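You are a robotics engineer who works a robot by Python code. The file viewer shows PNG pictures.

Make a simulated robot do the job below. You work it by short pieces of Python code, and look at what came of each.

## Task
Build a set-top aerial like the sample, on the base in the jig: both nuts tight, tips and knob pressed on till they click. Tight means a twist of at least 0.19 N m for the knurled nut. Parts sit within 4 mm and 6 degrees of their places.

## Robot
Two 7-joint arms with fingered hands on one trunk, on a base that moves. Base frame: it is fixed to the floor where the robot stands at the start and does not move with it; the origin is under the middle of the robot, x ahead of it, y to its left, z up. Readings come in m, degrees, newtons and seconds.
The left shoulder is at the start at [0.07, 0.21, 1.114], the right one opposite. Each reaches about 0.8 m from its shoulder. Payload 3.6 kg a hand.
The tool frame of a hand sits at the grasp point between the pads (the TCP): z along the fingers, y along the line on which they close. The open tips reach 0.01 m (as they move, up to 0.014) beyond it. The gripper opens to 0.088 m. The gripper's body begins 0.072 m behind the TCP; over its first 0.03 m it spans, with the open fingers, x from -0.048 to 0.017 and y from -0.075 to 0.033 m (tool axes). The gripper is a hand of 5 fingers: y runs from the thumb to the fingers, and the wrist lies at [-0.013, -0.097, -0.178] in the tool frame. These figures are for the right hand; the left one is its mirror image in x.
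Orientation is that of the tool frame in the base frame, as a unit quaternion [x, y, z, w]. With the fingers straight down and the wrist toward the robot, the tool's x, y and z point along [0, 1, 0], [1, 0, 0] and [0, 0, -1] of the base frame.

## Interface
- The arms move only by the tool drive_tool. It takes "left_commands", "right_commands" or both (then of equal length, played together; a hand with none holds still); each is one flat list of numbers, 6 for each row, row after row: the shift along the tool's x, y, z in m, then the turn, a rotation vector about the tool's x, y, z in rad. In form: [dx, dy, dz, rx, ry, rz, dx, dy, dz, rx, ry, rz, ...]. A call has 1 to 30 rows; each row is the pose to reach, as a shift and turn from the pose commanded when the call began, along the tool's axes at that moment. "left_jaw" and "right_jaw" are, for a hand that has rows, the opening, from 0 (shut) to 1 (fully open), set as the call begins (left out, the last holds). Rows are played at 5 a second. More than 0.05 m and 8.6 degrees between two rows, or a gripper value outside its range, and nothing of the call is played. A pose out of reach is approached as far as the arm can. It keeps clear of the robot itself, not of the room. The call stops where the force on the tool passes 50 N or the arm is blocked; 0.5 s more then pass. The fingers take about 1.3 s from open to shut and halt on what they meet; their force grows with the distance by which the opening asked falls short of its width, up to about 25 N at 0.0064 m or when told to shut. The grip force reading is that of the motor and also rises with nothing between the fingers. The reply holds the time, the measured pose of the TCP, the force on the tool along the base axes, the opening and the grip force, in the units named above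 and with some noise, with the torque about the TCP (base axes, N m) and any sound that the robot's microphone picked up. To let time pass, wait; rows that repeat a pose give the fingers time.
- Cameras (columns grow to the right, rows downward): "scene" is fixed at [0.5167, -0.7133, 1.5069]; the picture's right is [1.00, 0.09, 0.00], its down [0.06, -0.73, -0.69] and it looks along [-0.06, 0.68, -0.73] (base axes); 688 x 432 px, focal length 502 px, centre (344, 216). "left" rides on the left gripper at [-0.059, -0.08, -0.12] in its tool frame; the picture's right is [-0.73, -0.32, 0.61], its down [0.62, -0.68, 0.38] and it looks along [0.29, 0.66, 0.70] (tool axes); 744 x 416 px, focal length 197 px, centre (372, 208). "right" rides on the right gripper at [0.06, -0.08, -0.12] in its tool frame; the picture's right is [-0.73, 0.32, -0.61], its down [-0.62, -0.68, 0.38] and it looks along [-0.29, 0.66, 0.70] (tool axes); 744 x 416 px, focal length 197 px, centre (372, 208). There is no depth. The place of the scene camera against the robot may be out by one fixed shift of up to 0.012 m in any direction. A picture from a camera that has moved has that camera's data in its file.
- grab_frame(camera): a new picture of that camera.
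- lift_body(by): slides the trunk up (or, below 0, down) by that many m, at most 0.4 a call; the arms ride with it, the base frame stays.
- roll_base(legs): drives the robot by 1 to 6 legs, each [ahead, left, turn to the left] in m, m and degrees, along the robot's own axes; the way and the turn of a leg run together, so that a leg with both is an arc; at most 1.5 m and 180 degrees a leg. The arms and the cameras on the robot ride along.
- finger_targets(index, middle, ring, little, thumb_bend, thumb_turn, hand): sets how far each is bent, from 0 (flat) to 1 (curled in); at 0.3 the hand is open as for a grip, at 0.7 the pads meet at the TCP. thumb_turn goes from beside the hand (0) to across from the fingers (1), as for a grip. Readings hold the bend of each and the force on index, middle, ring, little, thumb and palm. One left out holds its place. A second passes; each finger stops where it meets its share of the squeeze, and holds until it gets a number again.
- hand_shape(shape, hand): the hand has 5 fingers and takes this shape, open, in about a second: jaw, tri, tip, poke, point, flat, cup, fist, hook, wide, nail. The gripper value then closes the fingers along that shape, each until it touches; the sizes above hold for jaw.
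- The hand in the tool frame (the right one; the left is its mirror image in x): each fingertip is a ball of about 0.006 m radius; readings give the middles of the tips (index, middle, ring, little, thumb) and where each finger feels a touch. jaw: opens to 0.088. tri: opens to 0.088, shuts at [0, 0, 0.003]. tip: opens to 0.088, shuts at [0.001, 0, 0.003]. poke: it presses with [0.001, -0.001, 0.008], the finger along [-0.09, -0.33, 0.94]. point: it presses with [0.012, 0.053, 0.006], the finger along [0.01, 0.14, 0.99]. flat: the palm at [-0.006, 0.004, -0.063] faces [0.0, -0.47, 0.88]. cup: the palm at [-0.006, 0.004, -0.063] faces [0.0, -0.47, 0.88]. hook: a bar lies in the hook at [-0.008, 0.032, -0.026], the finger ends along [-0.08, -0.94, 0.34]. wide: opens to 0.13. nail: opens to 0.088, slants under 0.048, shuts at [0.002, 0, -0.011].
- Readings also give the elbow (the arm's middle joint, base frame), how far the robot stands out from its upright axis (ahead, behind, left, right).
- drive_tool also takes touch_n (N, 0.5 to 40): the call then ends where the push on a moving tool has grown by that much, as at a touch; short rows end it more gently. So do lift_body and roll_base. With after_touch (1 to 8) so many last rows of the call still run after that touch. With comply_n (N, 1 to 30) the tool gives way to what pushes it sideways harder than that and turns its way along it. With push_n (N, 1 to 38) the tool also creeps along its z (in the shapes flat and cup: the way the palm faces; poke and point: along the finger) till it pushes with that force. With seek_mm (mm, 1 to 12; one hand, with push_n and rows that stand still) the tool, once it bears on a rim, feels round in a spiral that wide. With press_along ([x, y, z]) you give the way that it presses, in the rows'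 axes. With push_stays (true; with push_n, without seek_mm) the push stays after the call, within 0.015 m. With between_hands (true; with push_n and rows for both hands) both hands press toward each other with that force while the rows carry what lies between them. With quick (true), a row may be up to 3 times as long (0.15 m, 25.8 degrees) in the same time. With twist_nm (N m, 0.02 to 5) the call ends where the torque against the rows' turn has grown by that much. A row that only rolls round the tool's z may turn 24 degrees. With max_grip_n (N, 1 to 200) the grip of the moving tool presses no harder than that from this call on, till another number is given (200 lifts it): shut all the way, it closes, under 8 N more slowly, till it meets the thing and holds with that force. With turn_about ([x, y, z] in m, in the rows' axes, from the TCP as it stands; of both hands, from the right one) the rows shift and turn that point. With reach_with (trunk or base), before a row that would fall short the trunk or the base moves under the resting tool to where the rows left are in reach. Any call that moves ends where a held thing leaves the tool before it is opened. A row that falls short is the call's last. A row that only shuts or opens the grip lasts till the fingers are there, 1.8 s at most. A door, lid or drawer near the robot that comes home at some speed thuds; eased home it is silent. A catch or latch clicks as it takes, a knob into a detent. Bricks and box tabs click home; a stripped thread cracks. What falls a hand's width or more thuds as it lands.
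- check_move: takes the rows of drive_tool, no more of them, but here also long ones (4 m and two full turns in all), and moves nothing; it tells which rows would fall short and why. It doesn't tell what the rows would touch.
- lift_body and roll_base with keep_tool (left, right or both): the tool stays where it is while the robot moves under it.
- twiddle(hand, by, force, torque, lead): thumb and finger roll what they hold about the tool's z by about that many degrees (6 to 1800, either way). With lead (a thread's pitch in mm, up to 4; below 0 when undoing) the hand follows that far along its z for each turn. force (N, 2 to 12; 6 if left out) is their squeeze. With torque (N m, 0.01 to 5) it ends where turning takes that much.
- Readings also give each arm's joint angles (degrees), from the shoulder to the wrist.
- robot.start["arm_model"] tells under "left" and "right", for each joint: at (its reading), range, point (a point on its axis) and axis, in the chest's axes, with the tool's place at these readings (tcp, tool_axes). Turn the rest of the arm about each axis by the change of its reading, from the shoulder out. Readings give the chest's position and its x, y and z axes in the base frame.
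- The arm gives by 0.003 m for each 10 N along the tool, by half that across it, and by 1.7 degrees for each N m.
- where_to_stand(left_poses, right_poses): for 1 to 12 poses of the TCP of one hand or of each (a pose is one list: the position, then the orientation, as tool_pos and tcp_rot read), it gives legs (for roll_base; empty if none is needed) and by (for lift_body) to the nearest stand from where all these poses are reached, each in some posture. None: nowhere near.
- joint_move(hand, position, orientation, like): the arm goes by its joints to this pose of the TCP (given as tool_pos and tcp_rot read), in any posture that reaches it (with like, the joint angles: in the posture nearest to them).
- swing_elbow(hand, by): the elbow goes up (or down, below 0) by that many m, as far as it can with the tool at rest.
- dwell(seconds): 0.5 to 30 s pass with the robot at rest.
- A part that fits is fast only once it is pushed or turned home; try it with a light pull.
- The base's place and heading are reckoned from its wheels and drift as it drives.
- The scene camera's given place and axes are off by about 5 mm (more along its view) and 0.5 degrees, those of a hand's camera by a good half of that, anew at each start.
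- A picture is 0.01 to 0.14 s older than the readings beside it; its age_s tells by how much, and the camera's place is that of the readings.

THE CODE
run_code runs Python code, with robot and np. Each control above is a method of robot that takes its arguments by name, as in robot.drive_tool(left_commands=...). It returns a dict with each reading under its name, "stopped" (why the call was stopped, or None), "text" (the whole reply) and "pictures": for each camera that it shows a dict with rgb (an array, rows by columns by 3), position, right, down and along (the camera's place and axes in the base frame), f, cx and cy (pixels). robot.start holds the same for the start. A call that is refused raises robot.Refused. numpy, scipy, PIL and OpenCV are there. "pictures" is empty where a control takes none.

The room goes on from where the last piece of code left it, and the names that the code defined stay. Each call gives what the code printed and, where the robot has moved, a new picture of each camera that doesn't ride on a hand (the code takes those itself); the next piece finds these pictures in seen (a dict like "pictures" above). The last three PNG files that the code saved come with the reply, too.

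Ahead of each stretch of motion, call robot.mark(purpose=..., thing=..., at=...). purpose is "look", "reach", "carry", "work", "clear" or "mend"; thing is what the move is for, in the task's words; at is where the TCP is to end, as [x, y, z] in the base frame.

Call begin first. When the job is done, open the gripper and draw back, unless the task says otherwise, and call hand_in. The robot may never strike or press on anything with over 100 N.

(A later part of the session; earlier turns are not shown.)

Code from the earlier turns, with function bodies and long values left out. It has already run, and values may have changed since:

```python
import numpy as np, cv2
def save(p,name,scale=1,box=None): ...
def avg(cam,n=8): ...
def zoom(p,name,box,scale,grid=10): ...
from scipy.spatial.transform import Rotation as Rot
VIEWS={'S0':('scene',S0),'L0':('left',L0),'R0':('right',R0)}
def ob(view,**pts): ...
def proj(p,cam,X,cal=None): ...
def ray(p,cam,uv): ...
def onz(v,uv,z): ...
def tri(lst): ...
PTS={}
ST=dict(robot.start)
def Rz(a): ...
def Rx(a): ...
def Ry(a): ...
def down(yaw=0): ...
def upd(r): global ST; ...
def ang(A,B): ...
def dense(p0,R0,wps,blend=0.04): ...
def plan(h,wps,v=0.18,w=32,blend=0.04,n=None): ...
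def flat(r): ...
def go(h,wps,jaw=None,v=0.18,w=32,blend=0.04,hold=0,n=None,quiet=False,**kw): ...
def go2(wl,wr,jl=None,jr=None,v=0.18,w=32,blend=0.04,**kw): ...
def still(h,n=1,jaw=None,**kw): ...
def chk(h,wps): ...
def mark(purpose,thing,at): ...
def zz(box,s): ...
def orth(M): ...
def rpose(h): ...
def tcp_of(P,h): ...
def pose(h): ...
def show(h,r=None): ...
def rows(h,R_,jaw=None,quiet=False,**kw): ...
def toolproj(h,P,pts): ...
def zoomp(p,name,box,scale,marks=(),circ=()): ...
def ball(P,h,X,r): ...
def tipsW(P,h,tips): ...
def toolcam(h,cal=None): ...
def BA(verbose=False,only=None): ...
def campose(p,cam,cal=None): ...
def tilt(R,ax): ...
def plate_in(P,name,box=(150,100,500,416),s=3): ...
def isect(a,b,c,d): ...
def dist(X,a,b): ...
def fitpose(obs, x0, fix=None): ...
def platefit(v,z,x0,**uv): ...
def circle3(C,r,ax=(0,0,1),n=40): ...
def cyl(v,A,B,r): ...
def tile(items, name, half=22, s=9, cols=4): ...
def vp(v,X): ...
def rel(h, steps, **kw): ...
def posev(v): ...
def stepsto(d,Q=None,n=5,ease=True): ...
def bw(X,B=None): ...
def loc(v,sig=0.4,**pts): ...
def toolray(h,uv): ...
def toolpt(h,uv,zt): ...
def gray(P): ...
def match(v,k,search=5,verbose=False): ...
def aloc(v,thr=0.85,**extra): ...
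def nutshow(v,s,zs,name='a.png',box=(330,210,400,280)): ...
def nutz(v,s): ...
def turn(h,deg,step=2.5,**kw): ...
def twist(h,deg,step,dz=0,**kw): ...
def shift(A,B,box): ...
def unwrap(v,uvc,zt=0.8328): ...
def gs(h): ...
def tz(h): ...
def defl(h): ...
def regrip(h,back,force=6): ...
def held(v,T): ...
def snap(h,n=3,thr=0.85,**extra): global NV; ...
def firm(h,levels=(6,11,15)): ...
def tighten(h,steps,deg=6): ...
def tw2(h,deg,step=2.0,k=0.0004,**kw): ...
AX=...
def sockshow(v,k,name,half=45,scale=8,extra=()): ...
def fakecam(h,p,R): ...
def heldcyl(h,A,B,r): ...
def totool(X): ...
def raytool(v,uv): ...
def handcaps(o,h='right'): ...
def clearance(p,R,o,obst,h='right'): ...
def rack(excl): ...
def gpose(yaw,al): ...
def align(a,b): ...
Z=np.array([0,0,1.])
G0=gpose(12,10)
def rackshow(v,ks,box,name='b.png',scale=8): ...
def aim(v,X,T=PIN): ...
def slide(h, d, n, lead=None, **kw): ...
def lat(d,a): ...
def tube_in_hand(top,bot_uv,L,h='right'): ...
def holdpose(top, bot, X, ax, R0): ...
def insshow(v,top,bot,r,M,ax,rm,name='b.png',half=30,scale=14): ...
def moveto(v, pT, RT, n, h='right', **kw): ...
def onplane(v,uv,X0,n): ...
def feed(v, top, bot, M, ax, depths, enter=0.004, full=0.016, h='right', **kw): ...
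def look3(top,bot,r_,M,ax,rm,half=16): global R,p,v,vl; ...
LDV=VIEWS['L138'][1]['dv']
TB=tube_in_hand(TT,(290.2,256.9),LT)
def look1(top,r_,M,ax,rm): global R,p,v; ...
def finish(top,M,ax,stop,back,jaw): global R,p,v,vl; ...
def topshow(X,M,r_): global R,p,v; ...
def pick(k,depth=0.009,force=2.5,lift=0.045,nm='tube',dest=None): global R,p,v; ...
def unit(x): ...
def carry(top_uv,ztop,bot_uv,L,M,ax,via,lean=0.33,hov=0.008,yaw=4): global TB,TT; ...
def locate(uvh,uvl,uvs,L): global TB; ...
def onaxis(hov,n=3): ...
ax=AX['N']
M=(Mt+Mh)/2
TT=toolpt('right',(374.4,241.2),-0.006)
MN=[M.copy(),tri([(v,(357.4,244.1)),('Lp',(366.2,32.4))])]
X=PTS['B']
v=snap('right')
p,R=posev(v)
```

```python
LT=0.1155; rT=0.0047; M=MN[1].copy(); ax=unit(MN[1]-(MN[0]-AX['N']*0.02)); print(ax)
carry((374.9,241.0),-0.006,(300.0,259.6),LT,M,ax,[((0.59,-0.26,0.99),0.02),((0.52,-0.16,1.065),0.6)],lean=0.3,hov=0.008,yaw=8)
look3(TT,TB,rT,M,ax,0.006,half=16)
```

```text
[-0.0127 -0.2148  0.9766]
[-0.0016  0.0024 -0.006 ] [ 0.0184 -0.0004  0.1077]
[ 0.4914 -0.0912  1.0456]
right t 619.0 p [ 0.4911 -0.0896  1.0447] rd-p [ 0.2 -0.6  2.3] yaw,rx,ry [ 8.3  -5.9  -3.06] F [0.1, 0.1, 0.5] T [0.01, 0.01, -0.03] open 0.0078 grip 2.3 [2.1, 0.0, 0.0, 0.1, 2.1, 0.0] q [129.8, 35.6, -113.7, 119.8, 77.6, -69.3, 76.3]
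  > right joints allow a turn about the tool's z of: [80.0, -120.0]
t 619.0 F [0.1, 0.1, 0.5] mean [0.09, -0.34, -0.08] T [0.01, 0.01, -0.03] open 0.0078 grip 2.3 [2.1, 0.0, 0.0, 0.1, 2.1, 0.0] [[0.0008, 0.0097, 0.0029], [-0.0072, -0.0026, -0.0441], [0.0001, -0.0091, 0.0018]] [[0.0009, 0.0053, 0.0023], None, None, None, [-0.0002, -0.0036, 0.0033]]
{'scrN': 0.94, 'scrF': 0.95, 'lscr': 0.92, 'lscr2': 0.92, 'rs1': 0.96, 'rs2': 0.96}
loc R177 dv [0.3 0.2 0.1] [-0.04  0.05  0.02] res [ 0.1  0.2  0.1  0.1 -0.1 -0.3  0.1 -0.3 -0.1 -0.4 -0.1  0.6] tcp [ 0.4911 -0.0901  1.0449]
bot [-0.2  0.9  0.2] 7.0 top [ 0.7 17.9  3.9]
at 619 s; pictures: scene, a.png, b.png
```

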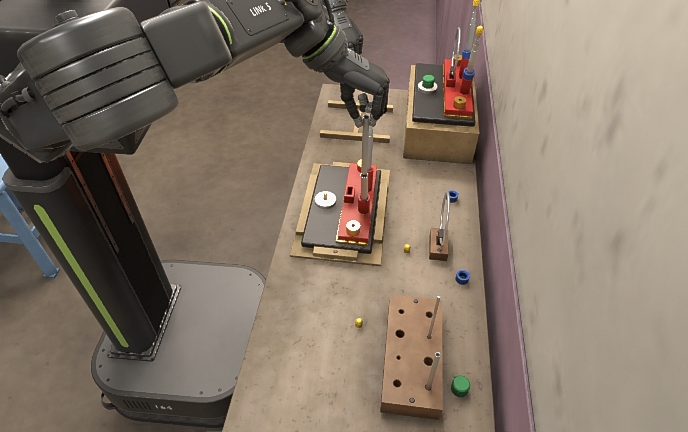

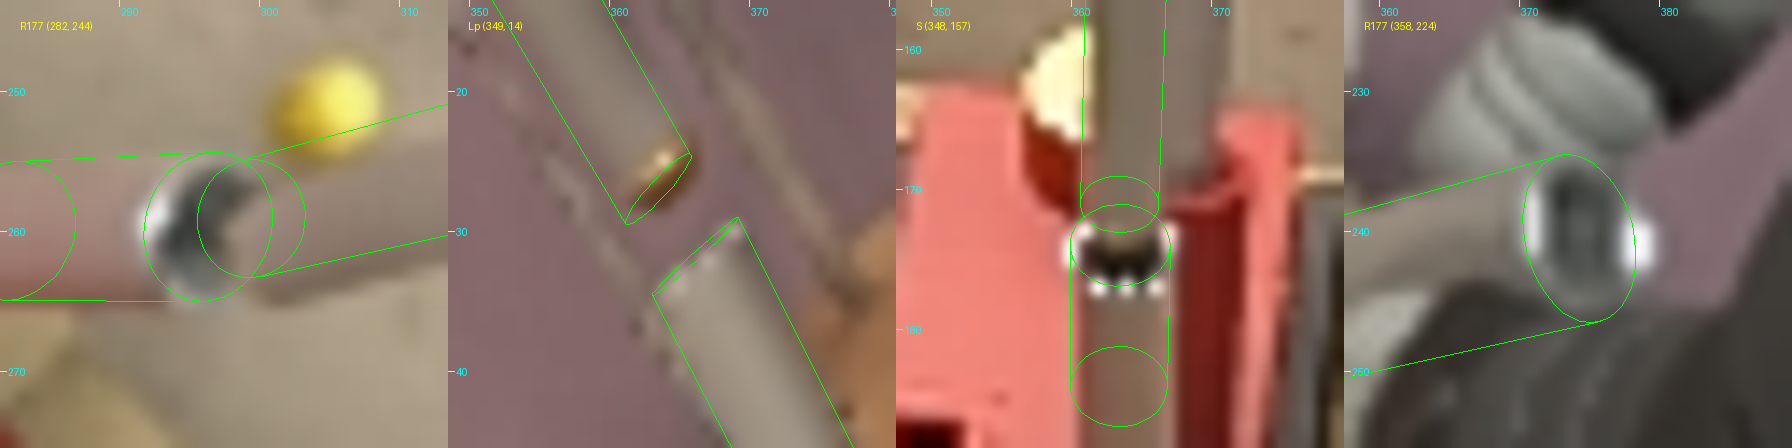

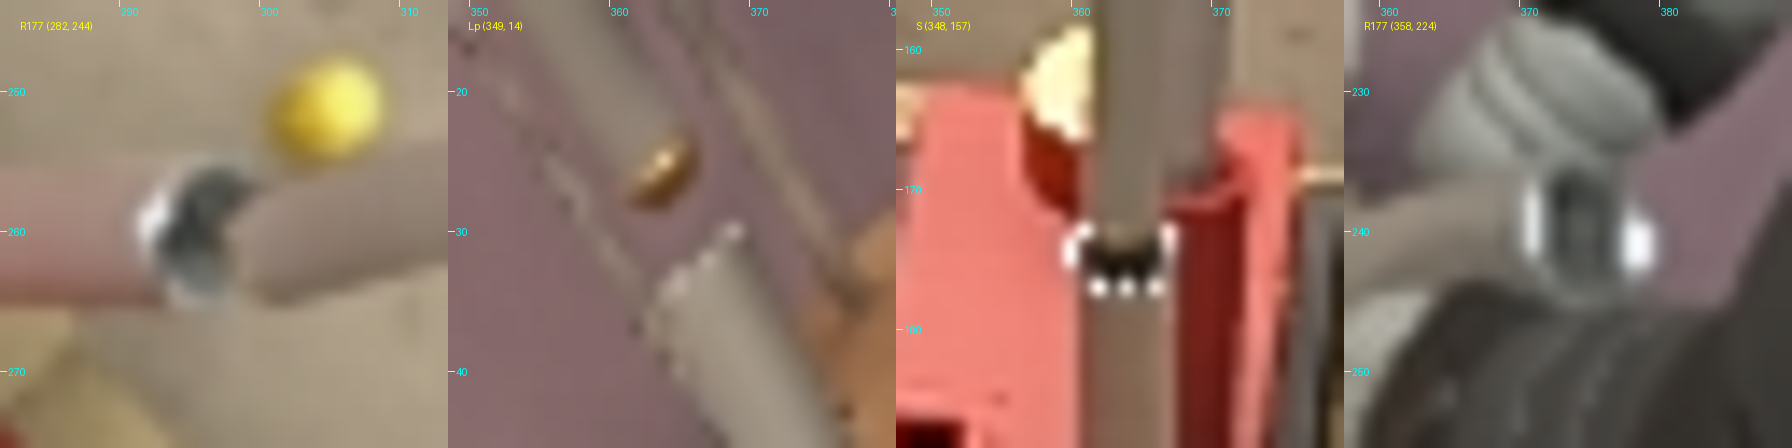

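```python
def feed2(v,top,bot,M,ax,depths,enter=0.002,full=0.009,h='right',**kw):
    # as feed, but the hand turns with the tube about its lower end
    p,R=posev(v); WT,WB=p+R@top,p+R@bot; rv=Rot.from_matrix(align(WT-WB,ax)).as_rotvec(); out=[]
    for dp in depths:
        u=np.clip((dp-enter)/(full-enter),0,1); R2=Rot.from_rotvec(rv*u).as_matrix()@R; p2=M-ax*dp-R2@bot
        out.append(np.r_[R.T@(p2-p),Rot.from_matrix(R.T@R2).as_rotvec()])
    return rows(h,out,**kw)
M=(M+onplane(v,(296.9,260.6),M,ax))/2
TT=toolpt('right',(374.8,241.2),-0.006)
locate((302.1,261.6),(363.9,26.0),(364.2,172.4),LT)
r=feed2(v,TT,TB,M,ax,[-0.006,-0.004,-0.001,0.0015,0.003,0.0045,0.006,0.009,0.015,0.023],enter=0.0015,full=0.009,touch_n=2.5); gs('right')
look1(TT,rT,M,ax,0.006)
```

```text
tri [ 0.4941 -0.0863  0.9366] len 0.1146 [array([ 0.2, -0.4]), array([ 0., -0.]), array([-0.2,  0.1])]
hand [ 0.4941 -0.0866  0.9357]
off [ 0.2 -2.  -0.4] 8.0
right t 621.8 p [ 0.4912 -0.1011  1.0137] rd-p [-1.2 -0.7  1.8] yaw,rx,ry [ 7.68  4.26 -3.1 ] F [-0.1, 0.3, -0.4] T [-0.03, 0.04, 0.0] open 0.0078 grip 2.4 [2.2, 0.1, 0.0, 0.1, 2.2, 0.0] q [124.2, 44.5, -114.3, 124.6, 70.1, -61.5, 81.0]
  > right joints allow a turn about the tool's z of: [100.0, -130.0]
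t 621.8 F [-0.1, 0.3, -0.4] mean [0.09, -0.34, -0.08] T [-0.03, 0.04, 0.0] open 0.0078 grip 2.4 [2.2, 0.1, 0.0, 0.1, 2.2, 0.0] [[0.0008, 0.0097, 0.0029], [-0.0072, -0.0026, -0.0441], [0.0006, -0.0084, 0.0027]] [[0.0012, 0.006, 0.0034], None, None, None, [0.0007, -0.004, 0.0026]]
{'scrN': 0.93, 'scrF': 0.94, 'lscr': 0.93, 'lscr2': 0.93, 'rs1': 0.97, 'rs2': 0.96}
loc R178 dv [ 0.4  0.7 -0.5] [-0.08  0.03  0.02] res [ 0.2  0.2  0.  -0.  -0.1 -0.1 -0.  -0.1 -0.  -0.3 -0.1  0.6] tcp [ 0.4905 -0.102   1.014 ]
top [-0.3 -0.9 -0.2] 93.7
at 622 s; pictures: scene, b.png
```

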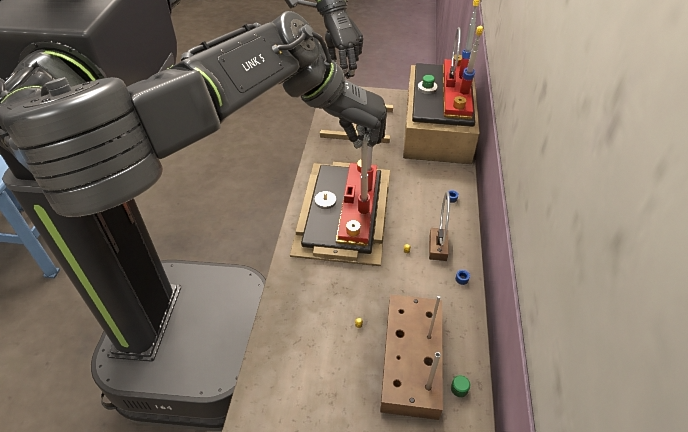

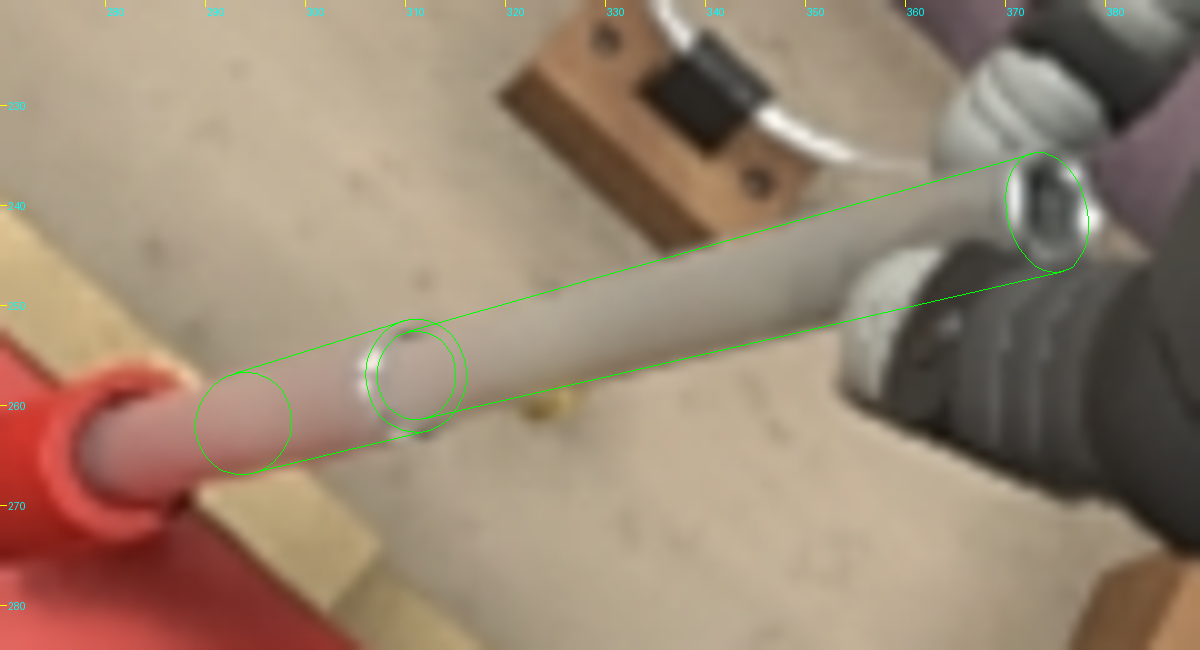

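```python
finish(TT,M,ax,0.0185,0.033,0.019)
topshow(M+ax*0.012,M,rT)
```

```text
right t 623.7 p [ 0.491  -0.0837  0.9393] rd-p [ 0.2 -1.1  1.9] yaw,rx,ry [ 7.71  4.24 -3.4 ] F [-0.8, -0.3, 0.4] T [-0.01, -0.01, 0.0] open 0.0074 grip 2.6 [2.1, 0.0, 0.1, 0.1, 2.2, 0.0] q [115.8, 39.7, -119.1, 125.3, 55.1, -59.3, 92.7]
  > right joints allow a turn about the tool's z of: [120.0, -40.0]
t 623.7 F [-0.8, -0.3, 0.4] mean [0.09, -0.34, -0.08] T [-0.01, -0.01, 0.0] open 0.0074 grip 2.6 [2.1, 0.0, 0.1, 0.1, 2.2, 0.0] [[0.0008, 0.0097, 0.0029], [-0.0072, -0.0026, -0.0441], [-0.0009, -0.0088, 0.0025]] [[-0.0005, 0.0063, 0.0029], None, None, None, [-0.0007, -0.0041, 0.0029]]
right t 626.5 p [ 0.4921 -0.0915  0.9718] rd-p [-0.4  0.2 -0.4] yaw,rx,ry [ 7.75  4.34 -3.38] F [-0.6, 0.1, 0.1] T [0.01, 0.01, -0.02] open 0.017 grip 0.1 [0.0, 0.0, 0.1, 0.0, 0.0, 0.1] q [119.5, 41.9, -117.1, 125.5, 61.3, -60.0, 87.8]
  > right joints allow a turn about the tool's z of: [110.0, -140.0]
{'scrN': 0.93, 'scrF': 0.95, 'lscr': 0.93, 'lscr2': 0.94, 'rs1': 0.97, 'rs2': 0.95}
loc R179 dv [-0.9  0.2  0.1] [-0.07  0.05  0.06] res [-0.3 -0.2  0.2  0.2 -0.2 -0.4 -0.1 -0.1 -0.2  0.   0.2  0.5] tcp [ 0.4917 -0.0913  0.9711]
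at 626 s; pictures: scene, a.png
```

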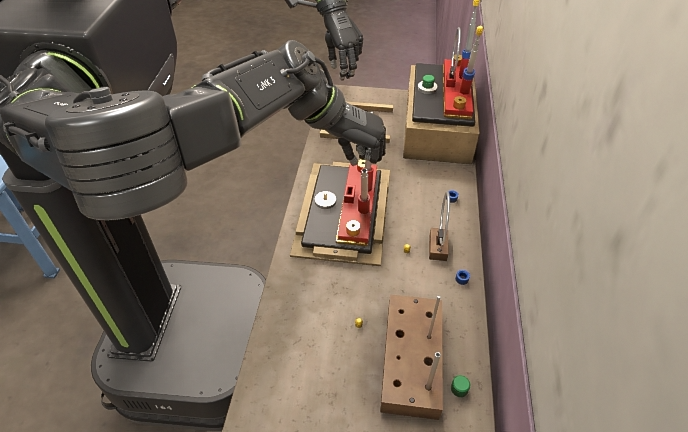

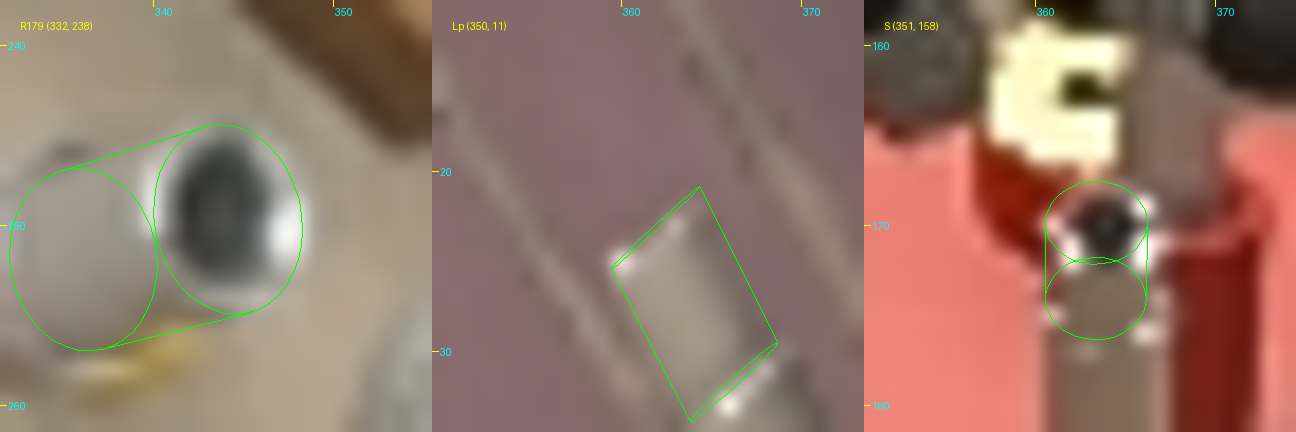

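```python
MN.append(tri([(v,(344.4,249.9)),('Lp',(362.4,23.9)),('S',(364.2,170.6))])); print(MN[2],lat(MN[2]-MN[0],ax),(MN[2]-MN[1])@ax)
X=PTS['H']; mark('reach','third tube',X-[0,0,0.006])
r=go('right',[(np.array([0.52,-0.16,0.985]),gpose(9,0)),(np.array([0.595,-0.365,0.975]),G0),(np.array([X[0],X[1],0.945]),G0)],v=0.2)
v=snap('right'); p,R=posev(v)
rackshow(v,'DH',(280,190,400,290),scale=8); print(aim(v,X-[0,0,0.009]))
```

```text
[ 0.4942 -0.0852  0.9401] [ 0.     -0.0003 -0.0001] 0.011587058407052495
right t 629.2 p [ 0.6065 -0.3945  0.9438] rd-p [ 0.9 -0.1  1.3] yaw,rx,ry [12.05 -9.47 -1.98] F [0.0, -1.2, -0.8] T [-0.04, -0.05, -0.01] open 0.017 grip 0.1 [0.0, 0.0, 0.1, 0.0, 0.0, 0.0] q [113.4, 62.6, -120.8, 86.7, 83.2, -46.0, 13.8]
  > right joints allow a turn about the tool's z of: [90.0, -70.0]
{'lscr': 0.89, 'rs1': 0.93, 'rs2': 0.92}
loc R180 dv [ 0.2 -0.4 -0.2] [-0.03  0.02  0.07] res [ 0.   0.   0.1 -0.4 -0.2  0.3] tcp [ 0.6066 -0.3942  0.9441]
[0.0082 0.0006 0.0398]
at 629 s; pictures: scene, b.png
```

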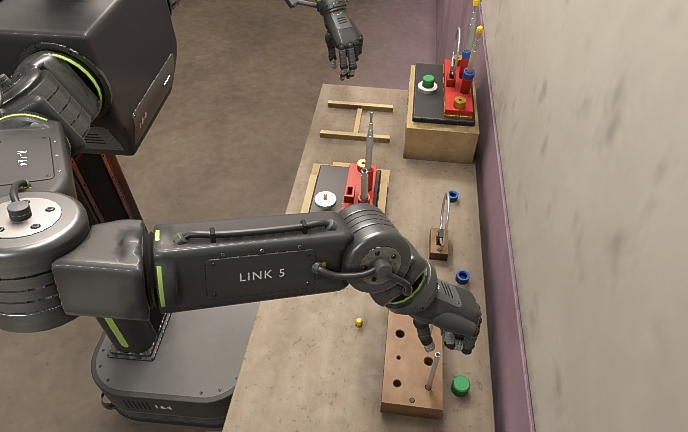

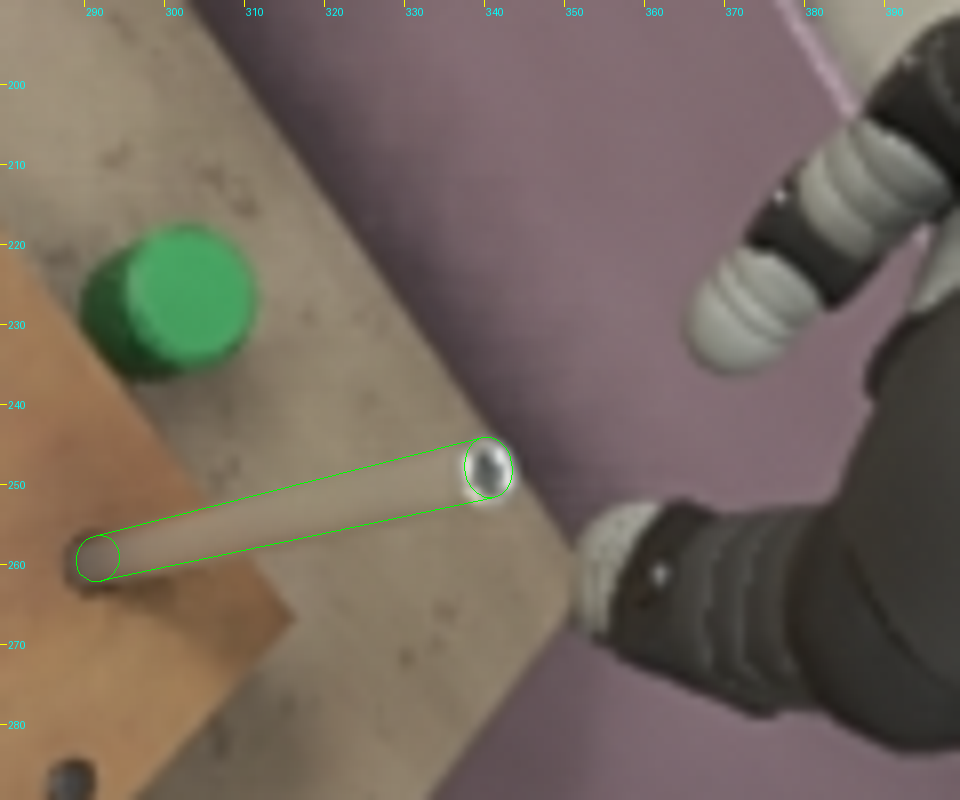

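```python
vknob1=v
PTS['H']=onz(v,(340.7,248.3),0.9096)
print(pick('H',nm='third tube',dest=MN[2]+ax*0.008))
```

```text
{'lscr': 0.86, 'rs1': 0.92, 'rs2': 0.91}
loc R181 dv [ 0.5  0.2 -1.3] [ 0.02 -0.04  0.03] res [-0.3 -0.1  0.8 -0.2 -0.3  0.4] tcp [ 0.6063 -0.392   0.9047]
resid [-0.3  0.3  1.3] [0.2, 1.0, 0.0]
t 632.7 F [0.1, 0.4, 0.2] mean [0.31, 0.07, -0.07] T [0.02, 0.02, -0.03] open 0.0022 grip 2.4 [3.0, 0.0, 0.0, 0.1, 2.9, 0.0] [[0.0014, 0.0072, 0.0038], [-0.007, -0.0029, -0.0427], [-0.0001, -0.0083, 0.0022]] [[0.0012, 0.0032, 0.0038], None, None, None, [0.0004, -0.0039, 0.0028]]
{'lscr': 0.85, 'rs1': 0.92, 'rs2': 0.91}
loc R182 dv [ 0.9  0.2 -1.1] [-0.04 -0.    0.15] res [-0.1 -0.1  0.6 -0.3 -0.5  0.8] tcp [ 0.6074 -0.3917  0.9027]
right t 634.3 p [ 0.607  -0.3934  0.9475] rd-p [1.1 0.9 0.6] yaw,rx,ry [12.18 -9.44 -2.01] F [0.4, -0.6, 0.3] T [-0.01, 0.0, -0.03] open 0.0022 grip 2.8 [2.6, 0.0, 0.0, 0.0, 2.5, 0.1] q [114.2, 62.2, -122.0, 86.8, 83.5, -45.7, 14.1]
  > right joints allow a turn about the tool's z of: [90.0, -70.0]
t 634.3 F [0.4, -0.6, 0.3] mean [0.31, 0.07, -0.07] T [-0.01, 0.0, -0.03] open 0.0022 grip 2.8 [2.6, 0.0, 0.0, 0.0, 2.5, 0.1] [[0.0012, 0.0066, 0.0045], [-0.0067, -0.0028, -0.044], [0.0001, -0.0088, 0.0028]] [[0.0006, 0.0028, 0.0048], None, None, None, [0.0, -0.0043, 0.003]]
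{'lscr': 0.87, 'rs1': 0.93, 'rs2': 0.93}
loc R183 dv [-0.6 -0.6 -0. ] [-0.1   0.02  0.13] res [ 0.3  0.1 -0.2 -0.6 -0.3  0.3] tcp [ 0.6069 -0.3928  0.9472]
True
at 634 s; pictures: scene, c.png, a.png, b.png
```

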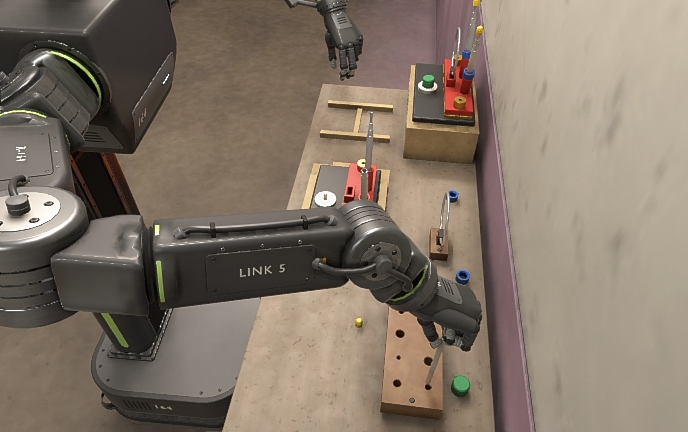

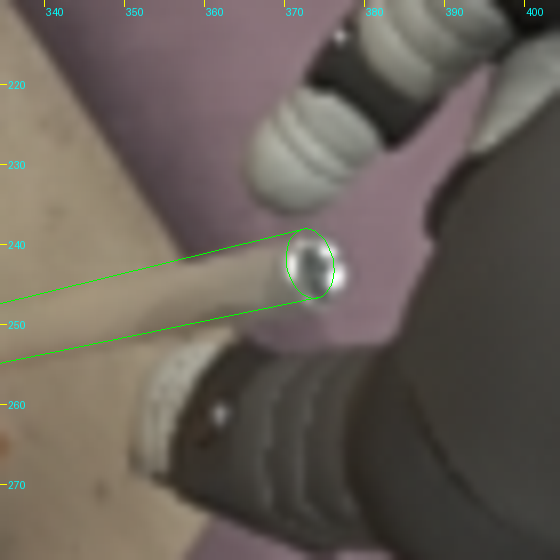

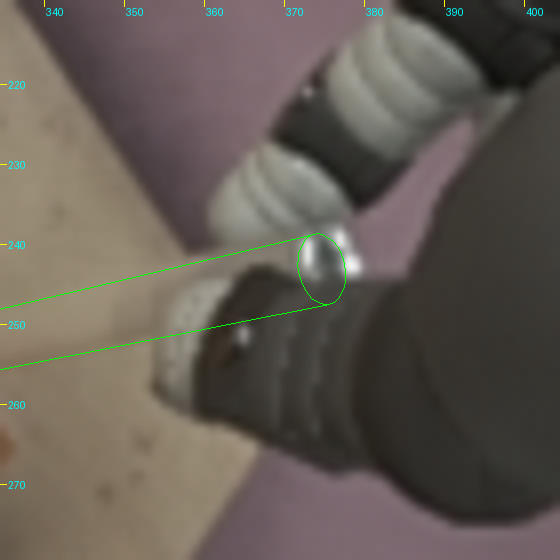

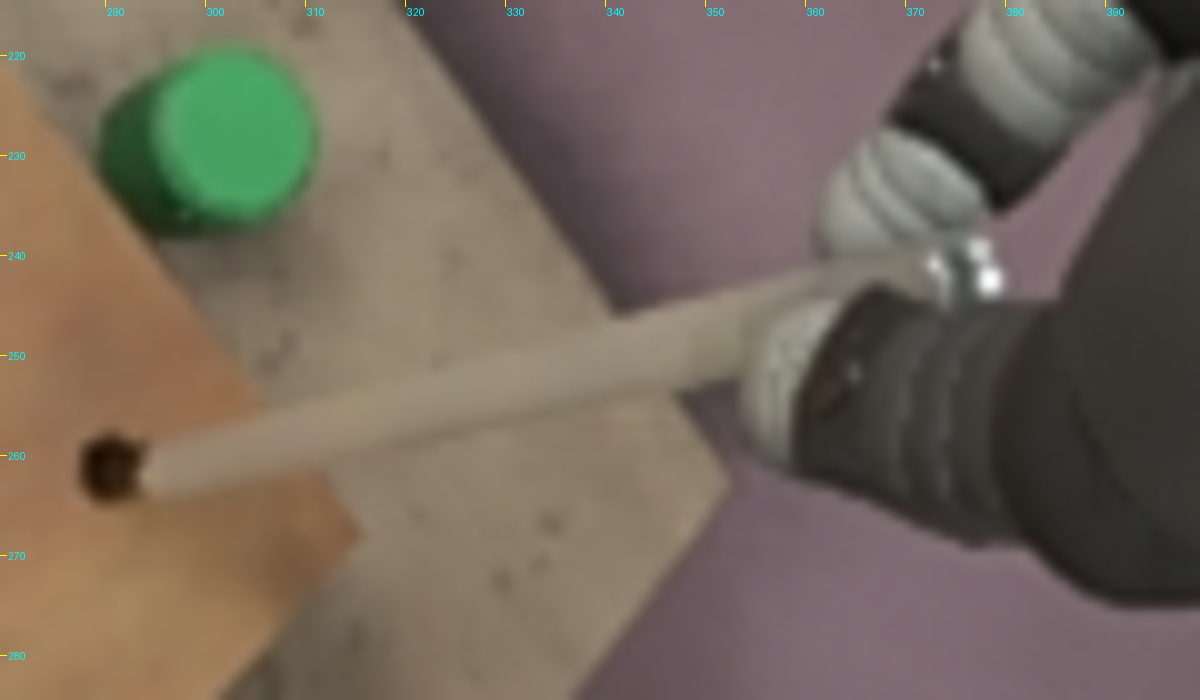

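```python
LT=0.1235; rT=0.0034; M=MN[2].copy(); ax=unit(MN[2]-(MN[0]-AX['N']*0.02)); print(ax)
carry((376.0,241.8),-0.0065,(296.5,261.4),LT,M,ax,[((0.56,-0.375,0.985),0.02),((0.51,-0.17,1.085),0.6)],lean=0.25,hov=0.008,yaw=8)
look3(TT,TB,rT,M,ax,0.0047,half=14)
```

```text
[-0.0116 -0.2161  0.9763]
[-0.0025  0.002  -0.0065] [ 0.0193 -0.0017  0.115 ]
[ 0.4917 -0.0922  1.0643]
right t 638.3 p [ 0.4919 -0.0893  1.0633] rd-p [1.2 0.4 0.3] yaw,rx,ry [ 7.84 -7.11 -3.3 ] F [-0.1, -0.7, 0.2] T [0.02, 0.0, 0.02] open 0.0022 grip 2.6 [2.3, 0.0, 0.0, 0.0, 2.4, 0.1] q [133.0, 34.2, -114.4, 117.9, 81.0, -69.7, 74.5]
  > right joints allow a turn about the tool's z of: [80.0, -110.0]
t 638.3 F [-0.1, -0.7, 0.2] mean [0.31, 0.07, -0.07] T [0.02, 0.0, 0.02] open 0.0022 grip 2.6 [2.3, 0.0, 0.0, 0.0, 2.4, 0.1] [[0.0012, 0.0066, 0.0045], [-0.0067, -0.0028, -0.044], [0.0007, -0.0095, 0.0032]] [[0.0014, 0.0028, 0.0038], None, None, None, [0.0015, -0.0034, 0.0029]]
{'scrN': 0.92, 'scrF': 0.95, 'lscr': 0.9, 'lscr2': 0.93, 'rs1': 0.96, 'rs2': 0.94}
loc R184 dv [-0.2 -0.4  0.4] [ 0.01 -0.02  0.06] res [ 0.3  0.1  0.1 -0.  -0.  -0.5 -0.1  0.  -0.2 -0.3 -0.3  0.5] tcp [ 0.4923 -0.0888  1.063 ]
bot [0.6 2.4 0.5] 6.0 top [ 1.6 22.6  5. ]
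at 638 s; pictures: scene, a.png, b.png
```

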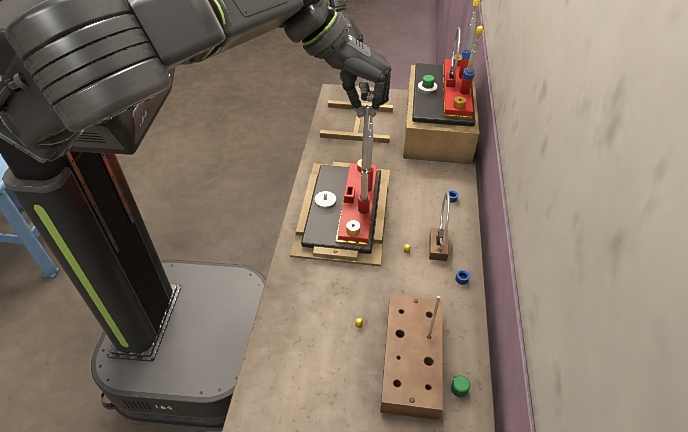

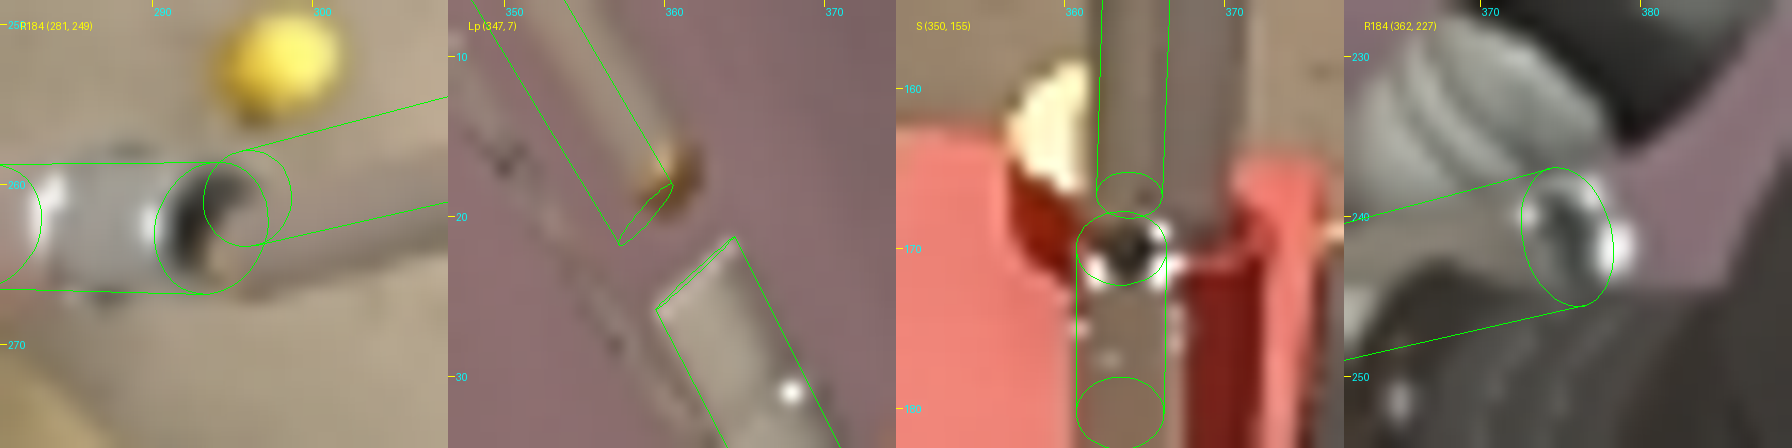

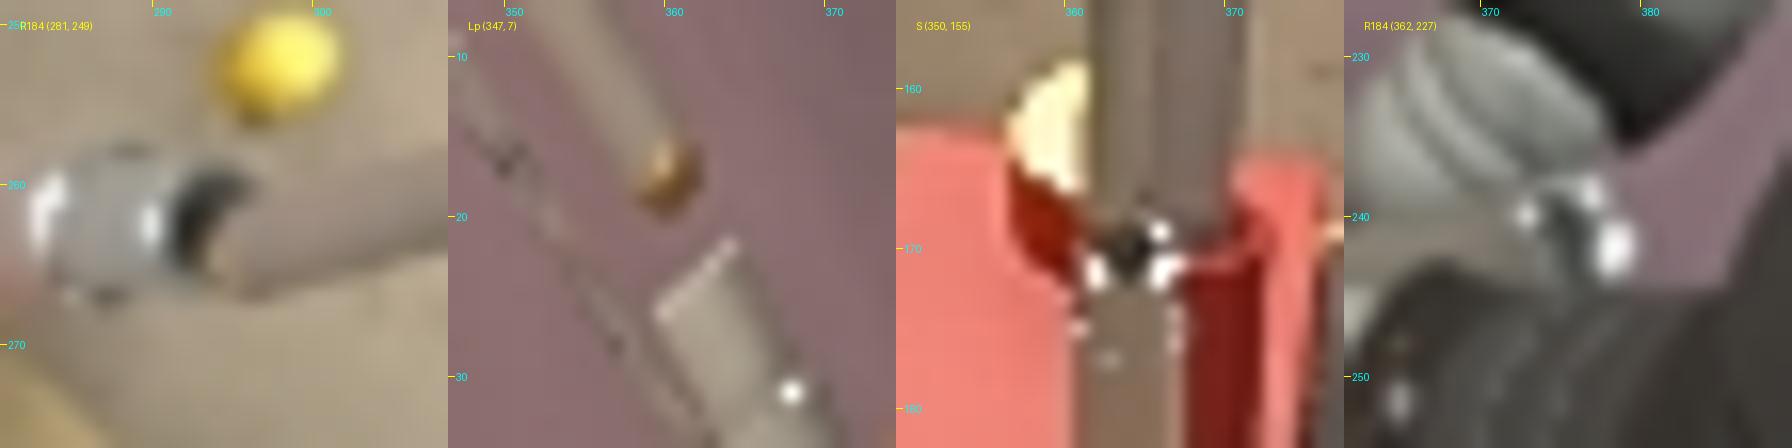

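```python
TT=toolpt('right',(376.0,241.8),-0.0065)
locate((296.6,264.6),(360.4,17.6),(363.9,167.5),LT)
r=feed2(v,TT,TB,M,ax,[-0.0055,-0.004,-0.001,0.0015,0.003,0.0045,0.006,0.009,0.015,0.023],enter=0.0015,full=0.009,touch_n=2.5); gs('right')
look1(TT,rT,M,ax,0.0047)
```

```text
tri [ 0.4926 -0.0865  0.9474] len 0.1225 [array([ 0.5, -0.5]), array([-0.2,  0.3]), array([-0.7,  0.1])]
hand [ 0.4922 -0.0868  0.9464]
off [-1.7  0.1  0. ] 7.0
right t 641.1 p [ 0.4912 -0.1053  1.0299] rd-p [ 0.5 -0.6  1.2] yaw,rx,ry [ 6.7   3.54 -4.62] F [0.6, 0.3, -1.2] T [-0.02, 0.04, 0.01] open 0.0011 grip 2.2 [2.8, 0.1, 0.0, 0.1, 2.8, 0.1] q [129.1, 43.8, -116.8, 124.7, 71.7, -61.1, 81.6]
  > right joints allow a turn about the tool's z of: [100.0, -120.0]
t 641.1 F [0.6, 0.3, -1.2] mean [0.31, 0.07, -0.07] T [-0.02, 0.04, 0.01] open 0.0011 grip 2.2 [2.8, 0.1, 0.0, 0.1, 2.8, 0.1] [[0.0012, 0.0066, 0.0045], [-0.0067, -0.0028, -0.044], [0.0003, -0.0078, 0.0033]] [[0.0015, 0.0027, 0.0042], None, None, None, [0.0001, -0.0044, 0.003]]
{'scrN': 0.94, 'scrF': 0.95, 'lscr': 0.89, 'lscr2': 0.91, 'rs1': 0.95, 'rs2': 0.96}
loc R185 dv [ 0.7 -0.2 -0.7] [-0.01  0.04  0.03] res [ 0.3  0.1 -0.1 -0.   0.4 -0.3 -0.1 -0.2 -0.2 -0.  -0.   0.4] tcp [ 0.4911 -0.1056  1.0309]
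top [-0.1 -1.4 -0.3] 100.1
at 641 s; pictures: scene, b.png
```

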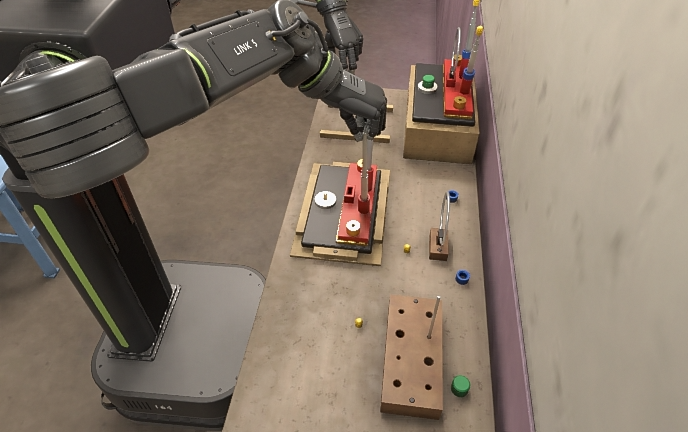

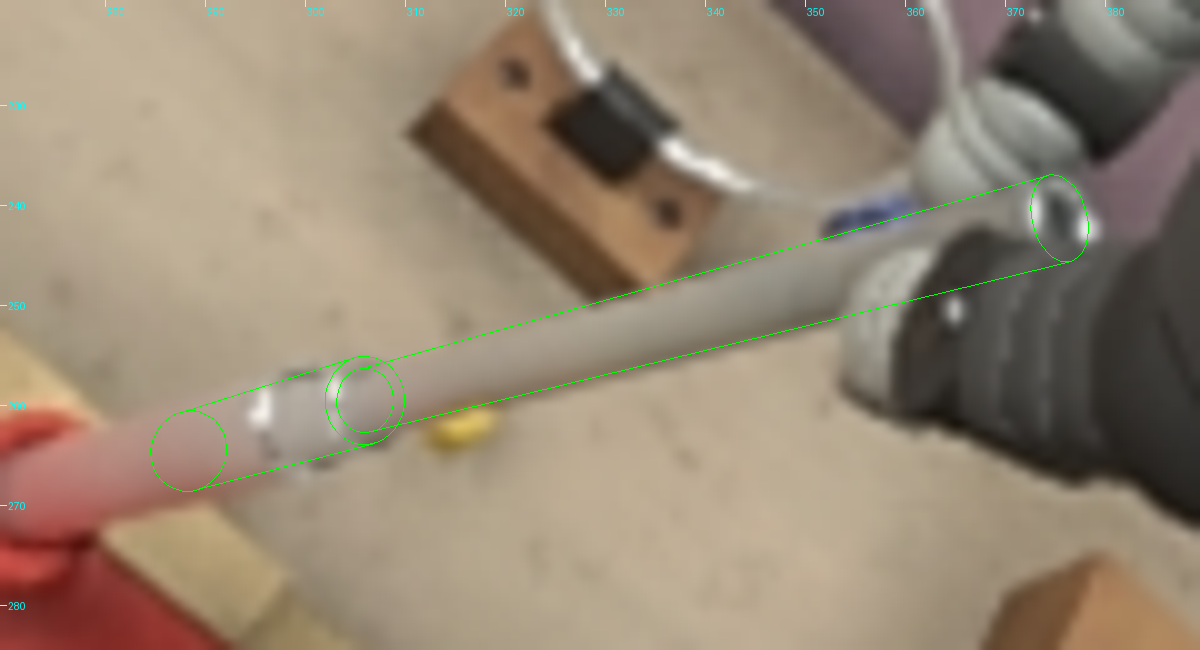

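```python
finish(TT,M,ax,0.019,0.033,0.018)
topshow(M+ax*0.012,M,rT)
```

```text
right t 643.3 p [ 0.4924 -0.0857  0.952 ] rd-p [0.8 0.1 1.1] yaw,rx,ry [ 6.8   3.59 -4.73] F [0.3, 0.4, -0.4] T [0.02, 0.02, 0.01] open 0.001 grip 3.1 [2.9, 0.0, 0.1, 0.0, 2.8, 0.0] q [118.9, 38.9, -120.5, 125.9, 55.8, -59.7, 94.1]
  > right joints allow a turn about the tool's z of: [110.0, -40.0]
t 643.3 F [0.3, 0.4, -0.4] mean [0.31, 0.07, -0.07] T [0.02, 0.02, 0.01] open 0.001 grip 3.1 [2.9, 0.0, 0.1, 0.0, 2.8, 0.0] [[0.0012, 0.0066, 0.0045], [-0.0067, -0.0028, -0.044], [0.0003, -0.0078, 0.0033]] [[0.0007, 0.0033, 0.0041], None, None, None, [-0.0002, -0.0033, 0.0023]]
right t 646.1 p [ 0.4916 -0.0948  0.9848] rd-p [ 1.4  1.6 -0.5] yaw,rx,ry [ 6.66  3.55 -4.63] F [-0.2, -0.5, 0.6] T [0.01, 0.02, 0.03] open 0.0207 grip 0.2 [0.1, 0.0, 0.1, 0.1, 0.0, 0.1] q [122.9, 41.4, -118.5, 126.0, 62.3, -60.4, 88.9]
  > right joints allow a turn about the tool's z of: [110.0, -140.0]
{'scrN': 0.93, 'scrF': 0.96, 'lscr': 0.93, 'lscr2': 0.92, 'rs1': 0.98, 'rs2': 0.96}
loc R186 dv [-0.6  0.1  0.5] [-0.01  0.01  0.02] res [-0.1 -0.2  0.1  0.2 -0.3 -0.1  0.2 -0.1 -0.2 -0.1  0.1  0.4] tcp [ 0.4917 -0.0945  0.9841]
at 646 s; pictures: scene, a.png
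```

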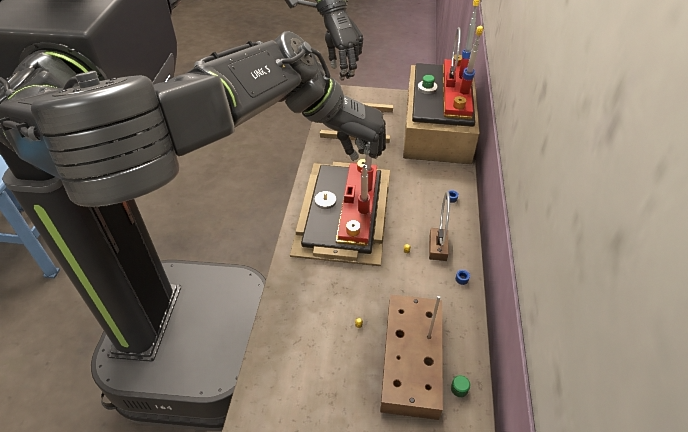

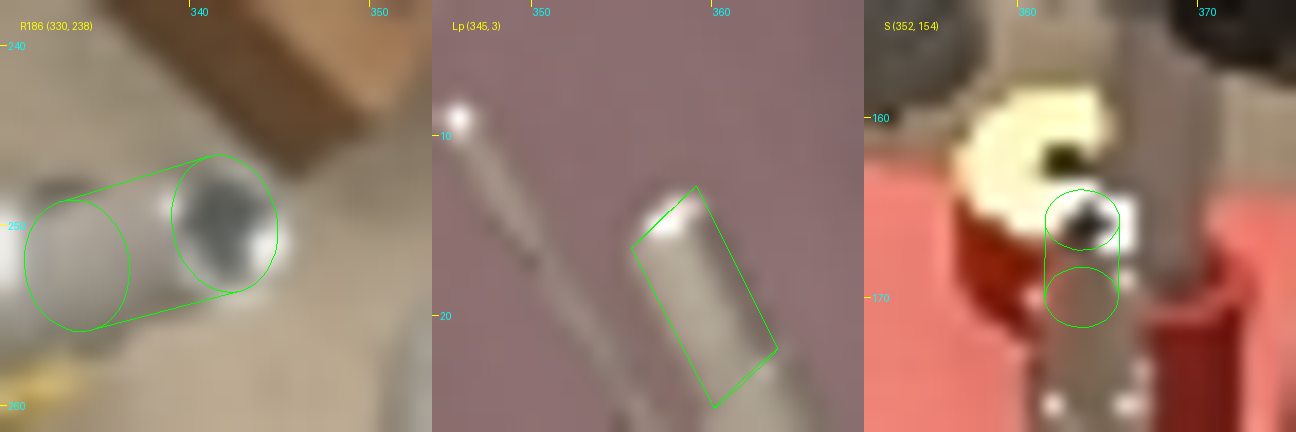

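```python
MN.append(tri([(v,(342.5,250.6)),('Lp',(358.1,15.0)),('S',(364.4,166.3))])); print(MN[3],lat(MN[3]-MN[0],ax),(MN[3]-MN[2])@ax)
X=PTS['D']; mark('reach','thin rod',X-[0,0,0.007])
r=go('right',[(np.array([0.52,-0.15,0.995]),gpose(9,0)),(np.array([0.598,-0.295,0.985]),G0),(np.array([X[0],X[1],0.955]),G0)],v=0.2)
v=snap('right'); p,R=posev(v)
rackshow(v,'D',(320,220,390,280),scale=12); print(aim(v,X-[0,0,0.010]))
```

```text
[ 0.4941 -0.088   0.9516] [ 0.     -0.0004 -0.0001] 0.011868306682189017
right t 649.4 p [ 0.612  -0.3129  0.9531] rd-p [-0.  -0.2  1.2] yaw,rx,ry [12.37 -9.36 -2.25] F [0.0, 0.1, 1.2] T [0.0, -0.01, -0.01] open 0.021 grip 0.1 [0.0, 0.0, 0.0, 0.0, 0.0, 0.0] q [116.0, 54.9, -123.0, 93.1, 77.2, -47.8, 29.9]
  > right joints allow a turn about the tool's z of: [90.0, -80.0]
{'lscr': 0.9, 'lscr2': 0.87, 'rs1': 0.95, 'rs2': 0.93}
loc R187 dv [ 0.8  0.2 -0.3] [-0.09  0.06  0.03] res [ 0.3 -0.1 -0.1  0.2 -0.  -0.4 -0.   0.5] tcp [ 0.612  -0.3137  0.9539]
[ 0.005  -0.0035  0.0355]
at 649 s; pictures: scene, b.png
```

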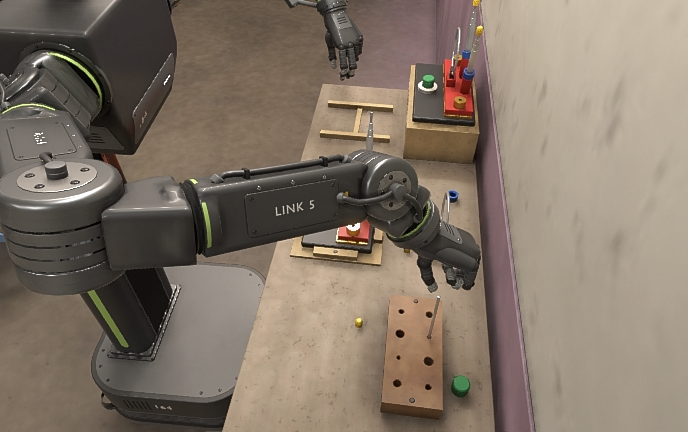

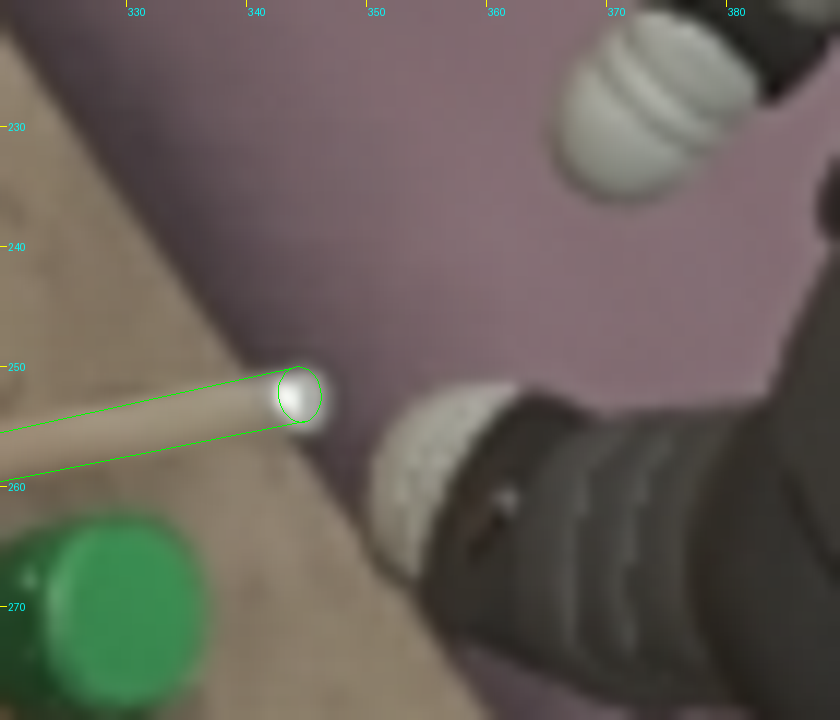

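```python
vknob2=v
PTS['D']=onz(v,(344.7,252.9),0.9251); PIN=np.array([-0.0003,0.0008,0.003])
X=PTS['D']-[0,0,0.010]; d=aim(v,X); up=R.T@Z
r=slide('right',d,5,lat(d,up),quiet=True)
v=snap('right'); p,R=posev(v); e=aim(v,X); print('resid',np.round(e*1000,1))
rackshow(v,'D',(345,215,395,275),'c.png',scale=10)
if np.linalg.norm(e)<0.003:
    ST.pop('right_touch',None)
    r=rows('right',[list(e)+[0,0,0]]*5,jaw=0.001/0.088,max_grip_n=3,quiet=True); gs('right')
    v=snap('right'); p,R=posev(v); rackshow(v,'D',(345,215,395,275),'a.png',scale=10)
    ff=ST['right_finger forces']
    if ff[0]>1.5 and ff[4]>1.5:
        mark('carry','thin rod',MN[3]+ax*0.012)
        r=slide('right',R.T@Z*0.045,6); gs('right')
        v=snap('right'); p,R=posev(v); zoom(VIEWS[v][1],'b.png',(270,215,390,285),10)
```

```text
{'lscr': 0.88, 'lscr2': 0.85, 'rs1': 0.96, 'rs2': 0.93}
loc R188 dv [ 0.1 -0.9 -0.2] [-0.06  0.04  0.08] res [ 0.2 -0.2  0.   0.2 -0.2 -0.6 -0.   0.4] tcp [ 0.6089 -0.3151  0.9188]
resid [ 0.1 -0.2  0.8]
t 652.7 F [0.5, 0.2, 0.2] mean [-0.26, 0.28, 0.17] T [0.01, -0.01, 0.01] open 0.001 grip 2.9 [3.4, 0.1, 0.0, 0.0, 3.5, 0.0] [[0.0014, 0.0061, 0.0031], [-0.0066, -0.0025, -0.044], [-0.0008, -0.0061, 0.0031]] [[0.0007, 0.0033, 0.0024], None, None, None, [-0.0001, -0.0016, 0.0033]]
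{'lscr': 0.89, 'rs1': 0.96, 'rs2': 0.93}
loc R189 dv [ 0.  -0.4 -0.6] [-0.05  0.02  0.06] res [ 0.1  0.1 -0.1 -0.5 -0.   0.4] tcp [ 0.6083 -0.3159  0.9181]
right t 654.4 p [ 0.6077 -0.3146  0.962 ] rd-p [ 0.  -1.1  2.1] yaw,rx,ry [12.39 -9.44 -2.22] F [0.0, 0.0, -0.2] T [0.01, 0.01, 0.02] open 0.001 grip 3.1 [3.4, 0.0, 0.1, 0.0, 3.4, 0.1] q [113.4, 56.9, -117.7, 94.0, 75.9, -51.0, 28.9]
  > right joints allow a turn about the tool's z of: [80.0, -70.0]
t 654.4 F [0.0, 0.0, -0.2] mean [-0.26, 0.28, 0.17] T [0.01, 0.01, 0.02] open 0.001 grip 3.1 [3.4, 0.0, 0.1, 0.0, 3.4, 0.1] [[0.0014, 0.0061, 0.0031], [-0.0066, -0.0025, -0.044], [-0.0008, -0.0061, 0.0031]] [[0.001, 0.0028, 0.0025], None, None, None, [0.0001, -0.0012, 0.0031]]
{'lscr': 0.91, 'lscr2': 0.88, 'rs1': 0.96, 'rs2': 0.93}
loc R190 dv [ 0.8 -0.4 -0.3] [-0.07  0.06  0.12] res [ 0.4 -0.2 -0.1  0.1 -0.  -0.4 -0.2  0.6] tcp [ 0.6079 -0.3148  0.963 ]
at 654 s; pictures: scene, c.png, a.png, b.png
```

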